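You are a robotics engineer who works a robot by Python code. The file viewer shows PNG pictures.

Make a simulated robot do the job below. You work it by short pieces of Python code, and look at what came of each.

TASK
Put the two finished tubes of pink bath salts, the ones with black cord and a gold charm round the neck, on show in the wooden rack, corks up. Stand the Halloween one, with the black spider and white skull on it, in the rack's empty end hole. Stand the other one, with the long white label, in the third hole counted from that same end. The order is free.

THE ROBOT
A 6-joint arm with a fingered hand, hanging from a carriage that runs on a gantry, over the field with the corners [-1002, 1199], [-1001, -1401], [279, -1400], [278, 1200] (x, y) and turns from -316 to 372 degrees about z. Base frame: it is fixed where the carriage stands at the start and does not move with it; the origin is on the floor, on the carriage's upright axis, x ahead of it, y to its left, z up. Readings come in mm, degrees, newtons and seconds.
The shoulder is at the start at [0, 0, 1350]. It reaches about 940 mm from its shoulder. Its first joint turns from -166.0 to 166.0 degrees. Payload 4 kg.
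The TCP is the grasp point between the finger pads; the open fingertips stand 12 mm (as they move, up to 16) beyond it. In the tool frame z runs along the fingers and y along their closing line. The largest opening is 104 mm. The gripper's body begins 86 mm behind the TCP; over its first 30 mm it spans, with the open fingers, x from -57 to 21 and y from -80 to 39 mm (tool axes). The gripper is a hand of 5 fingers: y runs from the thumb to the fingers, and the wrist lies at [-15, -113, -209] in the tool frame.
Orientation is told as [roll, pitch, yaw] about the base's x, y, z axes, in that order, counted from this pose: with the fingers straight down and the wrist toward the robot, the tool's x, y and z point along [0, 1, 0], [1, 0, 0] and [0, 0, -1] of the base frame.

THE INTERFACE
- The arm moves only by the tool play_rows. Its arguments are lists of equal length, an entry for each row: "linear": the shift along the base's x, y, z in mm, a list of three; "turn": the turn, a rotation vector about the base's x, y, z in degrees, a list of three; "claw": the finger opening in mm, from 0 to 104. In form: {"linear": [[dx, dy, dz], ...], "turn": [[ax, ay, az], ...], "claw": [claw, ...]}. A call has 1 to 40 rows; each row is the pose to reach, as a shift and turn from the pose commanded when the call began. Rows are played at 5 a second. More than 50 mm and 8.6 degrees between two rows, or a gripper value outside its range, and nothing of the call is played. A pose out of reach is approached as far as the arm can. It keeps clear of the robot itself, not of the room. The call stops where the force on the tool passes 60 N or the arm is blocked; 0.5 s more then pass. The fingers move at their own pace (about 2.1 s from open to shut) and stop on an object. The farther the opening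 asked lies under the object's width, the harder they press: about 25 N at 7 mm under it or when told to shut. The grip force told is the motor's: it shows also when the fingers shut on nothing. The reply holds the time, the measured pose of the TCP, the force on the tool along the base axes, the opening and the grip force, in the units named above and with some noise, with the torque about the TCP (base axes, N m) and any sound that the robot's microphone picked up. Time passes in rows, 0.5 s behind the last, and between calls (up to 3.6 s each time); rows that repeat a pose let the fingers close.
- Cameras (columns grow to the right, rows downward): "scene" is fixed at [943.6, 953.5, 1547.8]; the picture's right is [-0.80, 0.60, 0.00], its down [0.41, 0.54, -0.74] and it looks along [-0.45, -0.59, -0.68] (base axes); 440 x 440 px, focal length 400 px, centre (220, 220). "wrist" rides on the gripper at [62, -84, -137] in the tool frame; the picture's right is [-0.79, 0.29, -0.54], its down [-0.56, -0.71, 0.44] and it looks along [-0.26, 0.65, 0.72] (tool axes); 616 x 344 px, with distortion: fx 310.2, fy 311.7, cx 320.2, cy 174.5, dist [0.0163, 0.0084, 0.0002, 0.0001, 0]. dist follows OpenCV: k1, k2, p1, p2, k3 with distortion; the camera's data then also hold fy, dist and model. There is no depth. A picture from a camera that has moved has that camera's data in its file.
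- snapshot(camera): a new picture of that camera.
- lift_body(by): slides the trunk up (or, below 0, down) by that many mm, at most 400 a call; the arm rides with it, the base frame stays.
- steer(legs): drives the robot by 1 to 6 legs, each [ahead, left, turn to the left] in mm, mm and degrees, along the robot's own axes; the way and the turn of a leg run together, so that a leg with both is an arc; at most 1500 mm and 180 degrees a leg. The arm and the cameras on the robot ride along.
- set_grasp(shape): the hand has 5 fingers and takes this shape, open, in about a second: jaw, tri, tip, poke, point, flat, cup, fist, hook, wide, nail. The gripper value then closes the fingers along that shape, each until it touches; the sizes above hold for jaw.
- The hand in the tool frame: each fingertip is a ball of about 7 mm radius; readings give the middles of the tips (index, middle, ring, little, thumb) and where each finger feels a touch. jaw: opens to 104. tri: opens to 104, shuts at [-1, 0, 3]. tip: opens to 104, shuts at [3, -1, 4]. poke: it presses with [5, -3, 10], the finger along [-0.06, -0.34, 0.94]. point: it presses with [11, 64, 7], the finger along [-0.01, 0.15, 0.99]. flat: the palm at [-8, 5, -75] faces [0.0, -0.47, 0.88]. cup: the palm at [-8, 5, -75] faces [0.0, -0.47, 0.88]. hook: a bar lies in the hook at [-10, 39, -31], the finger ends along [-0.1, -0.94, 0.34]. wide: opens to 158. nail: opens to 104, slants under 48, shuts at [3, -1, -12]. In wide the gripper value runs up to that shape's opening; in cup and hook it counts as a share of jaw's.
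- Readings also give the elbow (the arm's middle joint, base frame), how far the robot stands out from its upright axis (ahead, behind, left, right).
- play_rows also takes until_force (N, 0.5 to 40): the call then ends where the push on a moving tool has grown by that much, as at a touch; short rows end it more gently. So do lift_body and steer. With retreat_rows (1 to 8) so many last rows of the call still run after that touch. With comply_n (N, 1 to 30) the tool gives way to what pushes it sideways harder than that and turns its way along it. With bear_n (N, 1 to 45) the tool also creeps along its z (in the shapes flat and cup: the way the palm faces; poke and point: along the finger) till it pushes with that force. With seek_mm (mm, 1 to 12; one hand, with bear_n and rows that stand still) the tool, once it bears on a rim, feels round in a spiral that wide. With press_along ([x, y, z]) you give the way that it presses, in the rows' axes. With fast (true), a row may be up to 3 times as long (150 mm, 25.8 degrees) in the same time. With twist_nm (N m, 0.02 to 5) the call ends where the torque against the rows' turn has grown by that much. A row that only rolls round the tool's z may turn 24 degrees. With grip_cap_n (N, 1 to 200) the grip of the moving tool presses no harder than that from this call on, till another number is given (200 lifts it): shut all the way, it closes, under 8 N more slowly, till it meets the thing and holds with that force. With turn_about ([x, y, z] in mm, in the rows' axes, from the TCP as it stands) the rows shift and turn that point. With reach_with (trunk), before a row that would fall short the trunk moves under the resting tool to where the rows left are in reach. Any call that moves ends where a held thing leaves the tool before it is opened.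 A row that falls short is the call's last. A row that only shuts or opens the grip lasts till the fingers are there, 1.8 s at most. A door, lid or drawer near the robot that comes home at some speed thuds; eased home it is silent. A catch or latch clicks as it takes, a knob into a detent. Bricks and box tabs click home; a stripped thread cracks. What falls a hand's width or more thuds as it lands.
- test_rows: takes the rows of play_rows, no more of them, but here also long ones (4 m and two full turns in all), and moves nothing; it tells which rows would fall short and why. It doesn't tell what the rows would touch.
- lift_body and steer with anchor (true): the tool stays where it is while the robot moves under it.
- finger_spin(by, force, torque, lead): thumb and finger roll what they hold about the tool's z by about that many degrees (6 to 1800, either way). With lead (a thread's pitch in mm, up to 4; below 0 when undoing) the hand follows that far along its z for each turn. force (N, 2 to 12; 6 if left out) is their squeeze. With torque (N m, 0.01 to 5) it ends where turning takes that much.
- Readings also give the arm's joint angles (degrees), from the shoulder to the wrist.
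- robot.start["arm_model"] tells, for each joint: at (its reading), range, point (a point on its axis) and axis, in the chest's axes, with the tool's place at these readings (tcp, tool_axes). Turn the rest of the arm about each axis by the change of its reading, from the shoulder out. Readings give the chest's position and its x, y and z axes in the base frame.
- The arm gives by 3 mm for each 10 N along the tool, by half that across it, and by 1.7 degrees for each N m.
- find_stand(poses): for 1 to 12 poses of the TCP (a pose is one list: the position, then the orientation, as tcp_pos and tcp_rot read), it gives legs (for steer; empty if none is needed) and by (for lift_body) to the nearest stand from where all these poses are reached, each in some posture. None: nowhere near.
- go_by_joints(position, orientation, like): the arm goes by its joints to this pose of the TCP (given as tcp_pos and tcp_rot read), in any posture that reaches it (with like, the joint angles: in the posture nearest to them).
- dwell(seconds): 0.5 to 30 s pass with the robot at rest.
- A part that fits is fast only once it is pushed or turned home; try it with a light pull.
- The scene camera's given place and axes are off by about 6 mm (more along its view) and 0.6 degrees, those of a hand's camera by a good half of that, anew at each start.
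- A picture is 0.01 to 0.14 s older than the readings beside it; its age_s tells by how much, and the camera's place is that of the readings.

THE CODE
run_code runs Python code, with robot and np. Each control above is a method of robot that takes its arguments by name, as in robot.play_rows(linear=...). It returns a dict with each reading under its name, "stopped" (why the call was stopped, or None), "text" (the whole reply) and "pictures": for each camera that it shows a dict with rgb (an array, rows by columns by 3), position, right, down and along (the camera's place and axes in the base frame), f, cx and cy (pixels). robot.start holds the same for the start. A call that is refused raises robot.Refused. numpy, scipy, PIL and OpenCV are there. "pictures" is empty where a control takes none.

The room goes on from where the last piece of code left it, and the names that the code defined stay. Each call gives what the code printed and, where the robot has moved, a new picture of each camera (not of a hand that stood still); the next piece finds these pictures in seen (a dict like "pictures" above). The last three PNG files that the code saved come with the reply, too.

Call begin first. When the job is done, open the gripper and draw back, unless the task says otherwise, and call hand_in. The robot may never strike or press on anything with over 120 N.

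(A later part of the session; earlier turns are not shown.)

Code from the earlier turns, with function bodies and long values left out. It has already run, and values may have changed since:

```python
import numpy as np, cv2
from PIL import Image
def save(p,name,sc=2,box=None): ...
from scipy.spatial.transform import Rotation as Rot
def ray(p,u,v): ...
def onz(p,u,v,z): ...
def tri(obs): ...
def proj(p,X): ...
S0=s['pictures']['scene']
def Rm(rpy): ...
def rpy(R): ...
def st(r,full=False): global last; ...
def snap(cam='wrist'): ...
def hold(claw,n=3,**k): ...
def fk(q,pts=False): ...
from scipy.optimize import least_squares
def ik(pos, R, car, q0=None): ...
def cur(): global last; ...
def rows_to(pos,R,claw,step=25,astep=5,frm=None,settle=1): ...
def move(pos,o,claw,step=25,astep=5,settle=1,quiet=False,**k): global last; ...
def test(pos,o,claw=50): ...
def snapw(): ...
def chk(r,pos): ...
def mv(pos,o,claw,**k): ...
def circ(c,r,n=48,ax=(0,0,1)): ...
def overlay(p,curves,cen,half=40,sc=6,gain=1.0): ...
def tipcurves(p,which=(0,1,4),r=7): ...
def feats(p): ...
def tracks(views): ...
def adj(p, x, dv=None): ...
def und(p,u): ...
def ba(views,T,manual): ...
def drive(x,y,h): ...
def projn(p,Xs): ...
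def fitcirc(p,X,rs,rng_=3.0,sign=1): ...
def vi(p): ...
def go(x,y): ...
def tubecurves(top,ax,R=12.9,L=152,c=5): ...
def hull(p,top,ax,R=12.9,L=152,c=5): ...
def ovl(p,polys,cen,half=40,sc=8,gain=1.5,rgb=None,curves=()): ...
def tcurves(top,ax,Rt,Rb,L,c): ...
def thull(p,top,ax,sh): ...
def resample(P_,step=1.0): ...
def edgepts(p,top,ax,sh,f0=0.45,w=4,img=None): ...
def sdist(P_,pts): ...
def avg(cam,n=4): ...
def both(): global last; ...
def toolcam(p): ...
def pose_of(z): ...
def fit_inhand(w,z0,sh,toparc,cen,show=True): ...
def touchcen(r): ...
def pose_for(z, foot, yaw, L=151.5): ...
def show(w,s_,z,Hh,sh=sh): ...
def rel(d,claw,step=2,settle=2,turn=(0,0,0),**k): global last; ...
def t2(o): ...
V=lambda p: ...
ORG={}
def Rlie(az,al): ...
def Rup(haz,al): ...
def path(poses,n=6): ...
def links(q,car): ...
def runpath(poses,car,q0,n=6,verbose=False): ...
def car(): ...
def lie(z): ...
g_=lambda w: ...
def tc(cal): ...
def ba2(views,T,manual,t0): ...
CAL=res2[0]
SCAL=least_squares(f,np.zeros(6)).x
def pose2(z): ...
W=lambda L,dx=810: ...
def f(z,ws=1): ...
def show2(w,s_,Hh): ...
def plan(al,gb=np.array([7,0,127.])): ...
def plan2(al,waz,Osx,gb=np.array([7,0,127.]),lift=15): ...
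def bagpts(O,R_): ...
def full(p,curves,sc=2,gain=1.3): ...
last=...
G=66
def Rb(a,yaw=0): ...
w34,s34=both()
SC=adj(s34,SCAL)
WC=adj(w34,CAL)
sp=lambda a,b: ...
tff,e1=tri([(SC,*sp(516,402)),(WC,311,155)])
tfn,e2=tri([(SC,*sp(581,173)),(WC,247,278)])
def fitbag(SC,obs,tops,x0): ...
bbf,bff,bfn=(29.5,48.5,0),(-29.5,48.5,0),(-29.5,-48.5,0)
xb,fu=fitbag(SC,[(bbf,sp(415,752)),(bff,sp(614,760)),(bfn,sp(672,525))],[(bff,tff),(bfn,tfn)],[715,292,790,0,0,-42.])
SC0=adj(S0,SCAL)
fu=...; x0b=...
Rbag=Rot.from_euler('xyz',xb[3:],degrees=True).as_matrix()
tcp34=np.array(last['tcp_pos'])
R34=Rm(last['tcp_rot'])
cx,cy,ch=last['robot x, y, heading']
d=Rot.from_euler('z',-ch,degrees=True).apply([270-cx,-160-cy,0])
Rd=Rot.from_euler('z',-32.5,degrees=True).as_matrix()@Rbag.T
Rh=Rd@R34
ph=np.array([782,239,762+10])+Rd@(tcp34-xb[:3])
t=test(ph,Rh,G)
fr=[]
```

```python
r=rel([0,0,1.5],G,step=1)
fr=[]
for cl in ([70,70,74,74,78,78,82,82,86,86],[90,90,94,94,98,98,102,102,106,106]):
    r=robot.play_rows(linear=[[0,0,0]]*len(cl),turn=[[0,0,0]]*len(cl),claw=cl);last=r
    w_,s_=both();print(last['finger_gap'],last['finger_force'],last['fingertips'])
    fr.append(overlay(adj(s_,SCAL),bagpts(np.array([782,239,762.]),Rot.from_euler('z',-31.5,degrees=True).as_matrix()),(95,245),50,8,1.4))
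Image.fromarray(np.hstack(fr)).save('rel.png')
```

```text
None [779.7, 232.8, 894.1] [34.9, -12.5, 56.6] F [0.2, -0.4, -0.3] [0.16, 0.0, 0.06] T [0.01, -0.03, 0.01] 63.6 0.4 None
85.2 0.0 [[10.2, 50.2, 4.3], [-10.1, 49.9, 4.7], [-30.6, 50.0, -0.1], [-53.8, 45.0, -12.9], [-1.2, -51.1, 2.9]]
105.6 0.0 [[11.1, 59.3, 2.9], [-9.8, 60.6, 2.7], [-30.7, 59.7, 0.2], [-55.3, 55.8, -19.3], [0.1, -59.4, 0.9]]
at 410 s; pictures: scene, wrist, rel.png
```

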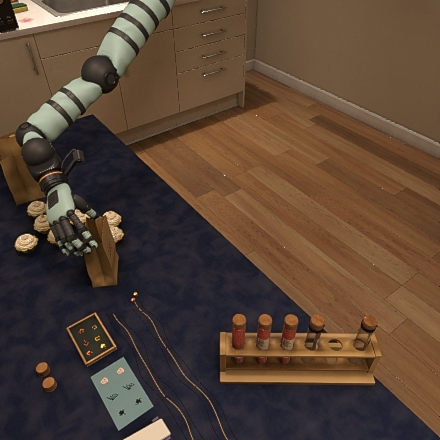

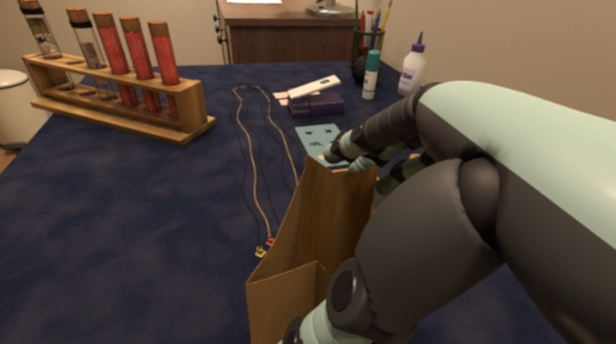

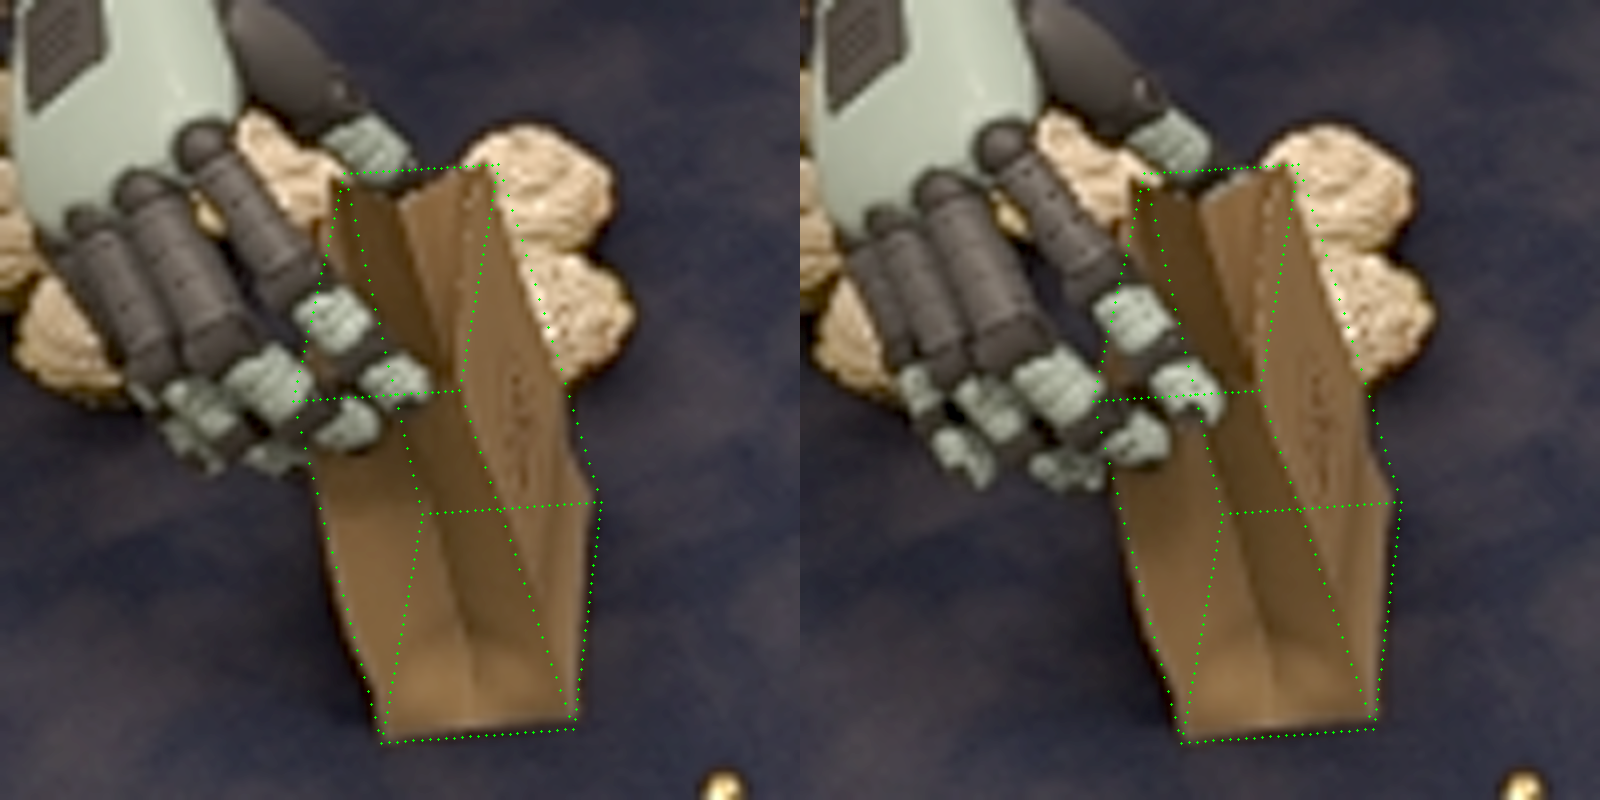

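```python
cl=[112,118,124,130,136,140,140,140]
r=robot.play_rows(linear=[[0,0,0]]*len(cl),turn=[[0,0,0]]*len(cl),claw=cl);last=r;print(r['finger_gap'])
st(robot.lift_body(by=50,until_force=3))
st(robot.lift_body(by=130))
w36,s36=both()
Image.fromarray(overlay(adj(s36,SCAL),[],(95,235),70,6,1.4)).save('c1.png')
go(-100,-160)
w37,s37=both()
d=np.abs(s37['rgb'].astype(int)-S0['rgb']).max(2)
save(np.hstack([S0['rgb'],s37['rgb'],np.repeat(np.clip(d*4,0,255).astype(np.uint8)[...,None],3,2)]),'c2.png',1.5)
save(s37,'c3.png',3)
```

```text
139.7
{'stopped': None, 'tcp_pos': [780.9, 232.1, 945.0], 'tcp_rot': [34.9, -12.5, 56.6], 'contact_force': [0.3, 0.3, 0.8], 'finger_gap': 139.8, 'finger_force': 0.0, 'joint angles': [30.9, 48.6, 0.0, 30.3, -69.8, -27.2, 28.4], 'robot x, y, heading': [274.6, -159.1, 44.0], 'elbow': [573.2, -91.8, 1169.1]}
{'stopped': None, 'tcp_pos': [780.3, 233.3, 1073.4], 'tcp_rot': [34.9, -12.5, 56.6], 'contact_force': [0.1, 0.2, -0.2], 'finger_gap': 139.8, 'finger_force': 0.1, 'joint angles': [30.9, 48.4, 0.0, 30.7, -69.9, -27.3, 28.7], 'robot x, y, heading': [274.6, -159.1, 44.0], 'elbow': [572.4, -91.6, 1296.8]}
{'stopped': None, 'tcp_pos': [411.4, 232.0, 1074.4], 'tcp_rot': [35.0, -12.5, 56.5], 'contact_force': [-0.8, -0.7, -0.4], 'finger_gap': 139.8, 'finger_force': 0.0, 'joint angles': [30.9, 48.5, 0.0, 30.6, -69.9, -27.3, 28.6], 'robot x, y, heading': [-94.3, -160.3, 43.6], 'elbow': [206.1, -91.4, 1298.6]}
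at 423 s; pictures: scene, wrist, c1.png, c2.png, c3.png
```

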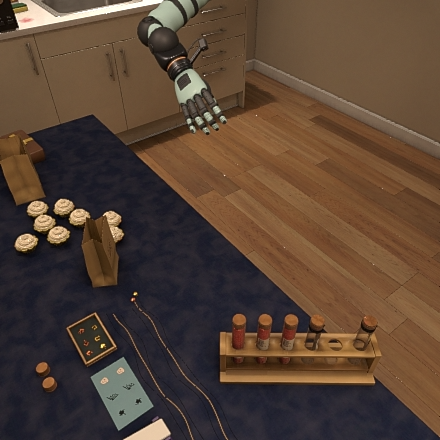

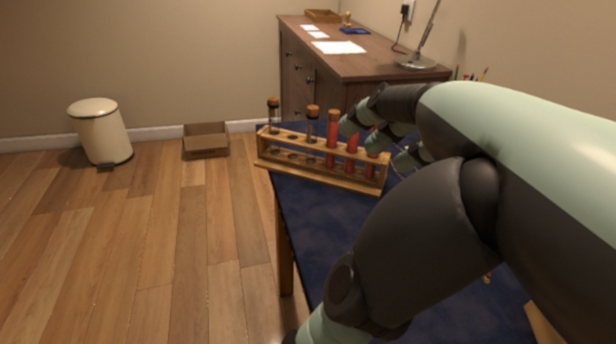

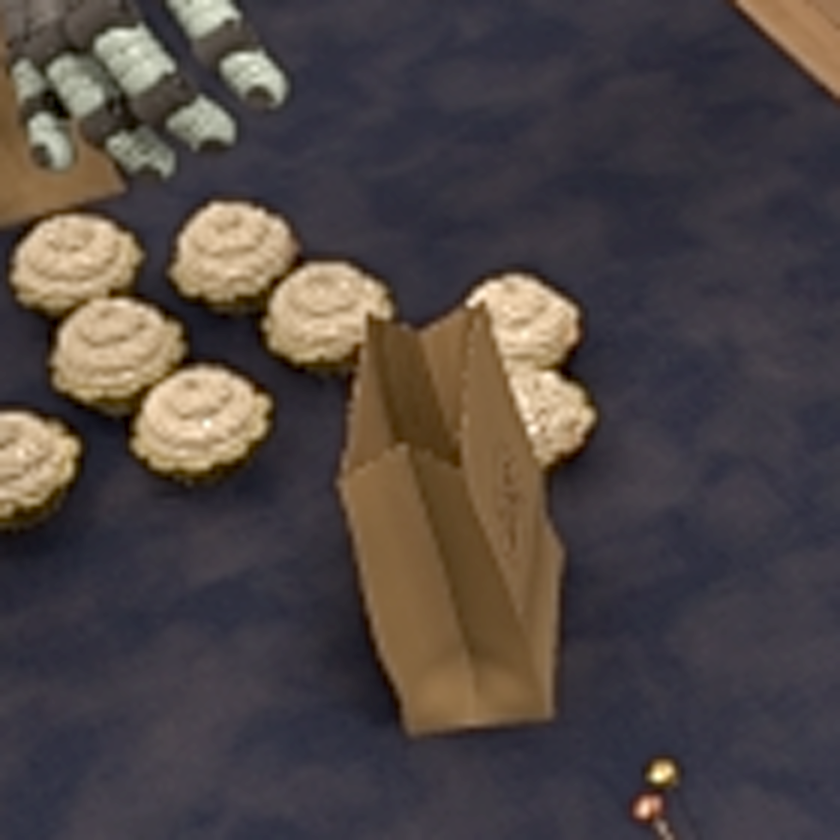

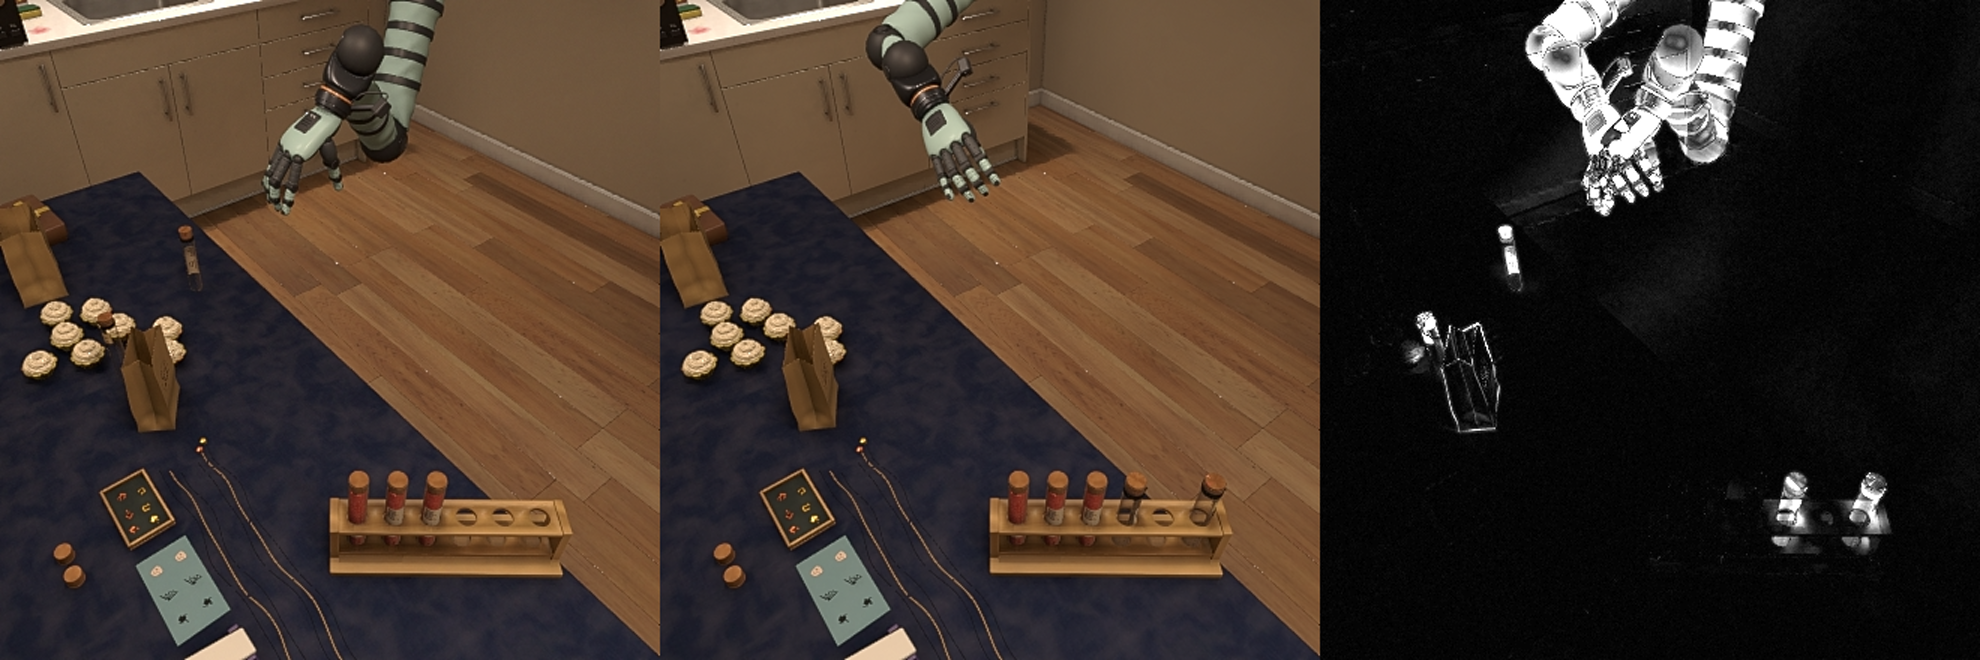

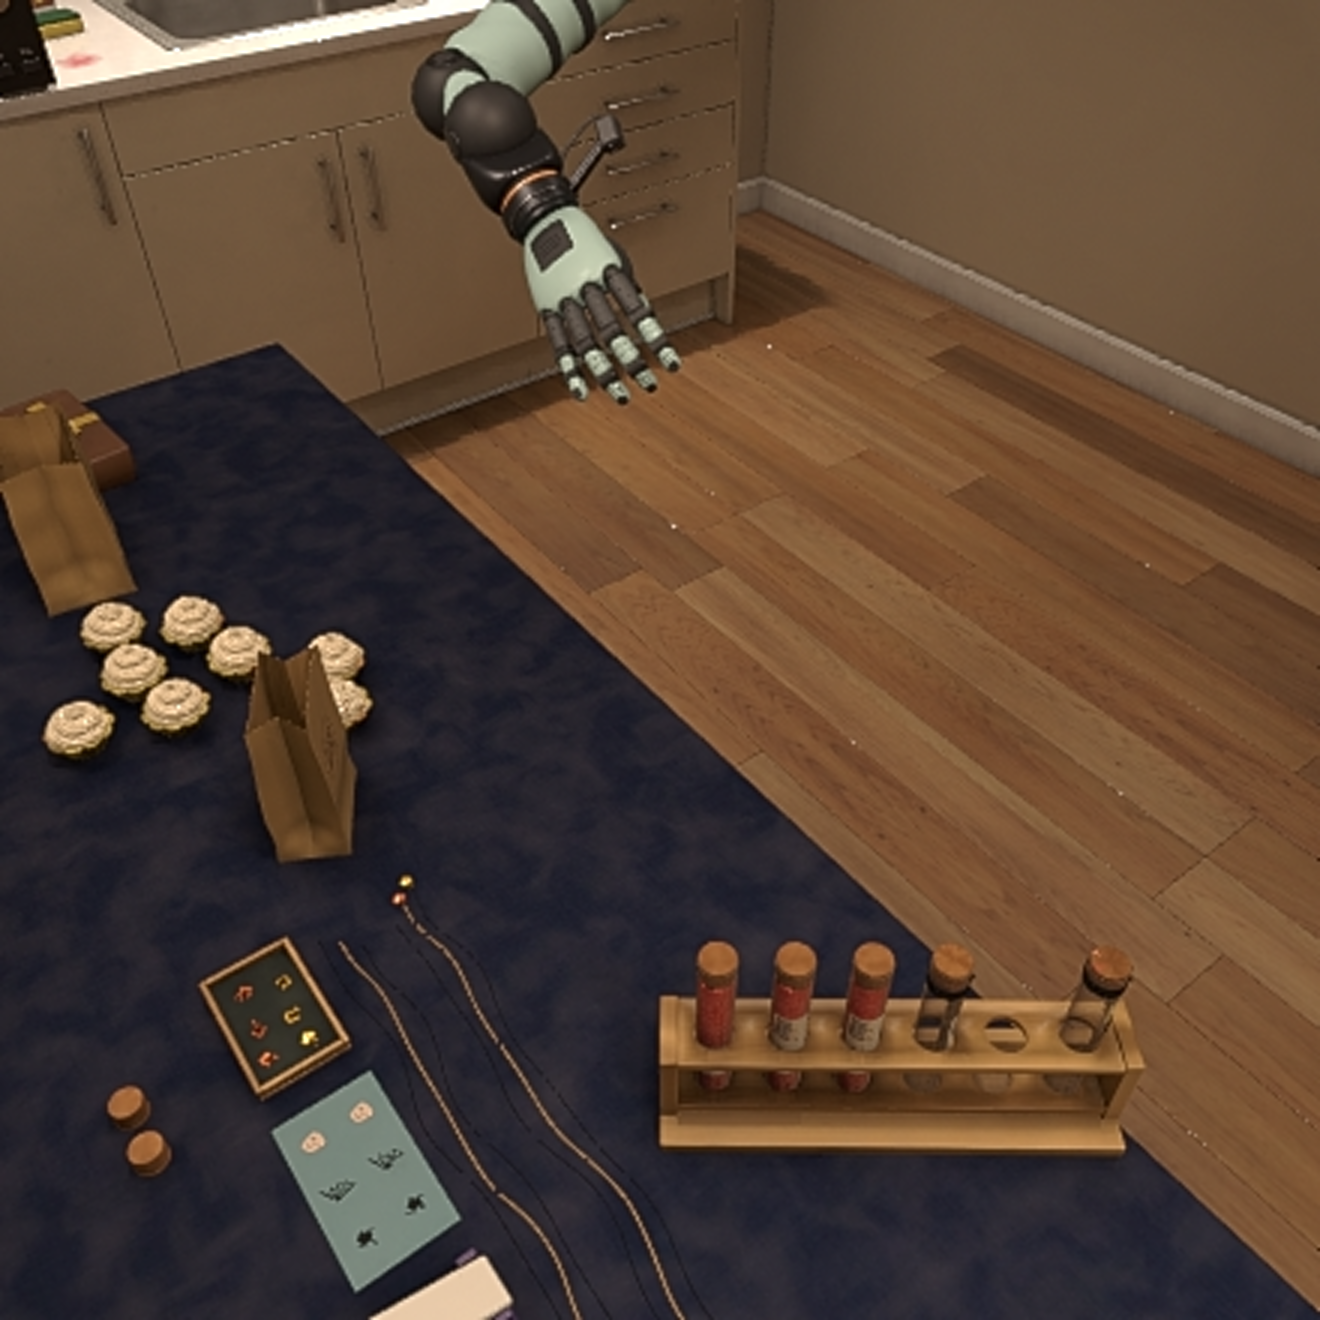

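```python
last=robot.dwell(seconds=10)
s38=avg('scene');d=np.abs(s38['rgb'].astype(int)-s37['rgb']).max(2)
print('bag',d[205:295,75:130].max(),'rack',d[305:390,215:390].max(),last['finger_gap'],last['tcp_pos'])
save(s38,'f.png',6,(210,290,400,400))
```

```text
bag 3 rack 3 139.8 [410.9, 232.0, 1074.4]
at 433 s; pictures: scene, wrist, f.png
```

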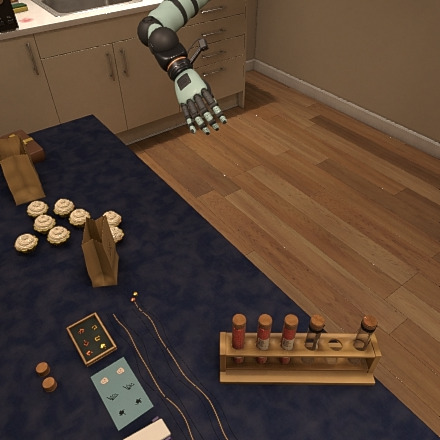

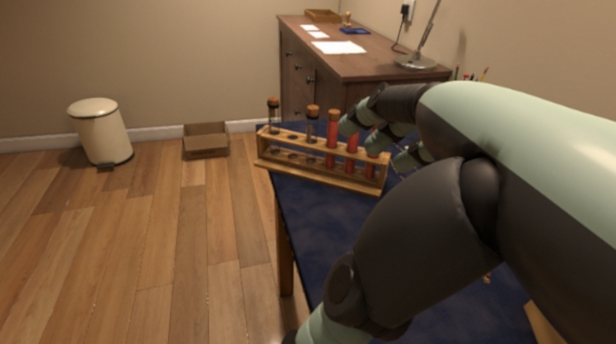

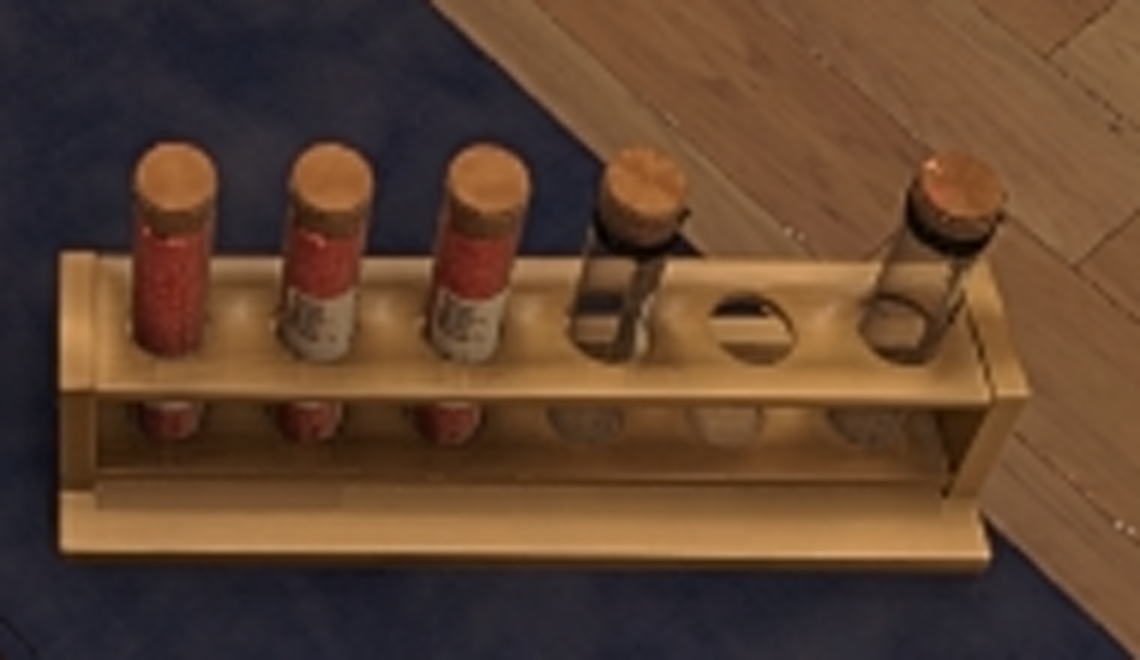

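Request:
hand_in()

```text
Handed in.
```

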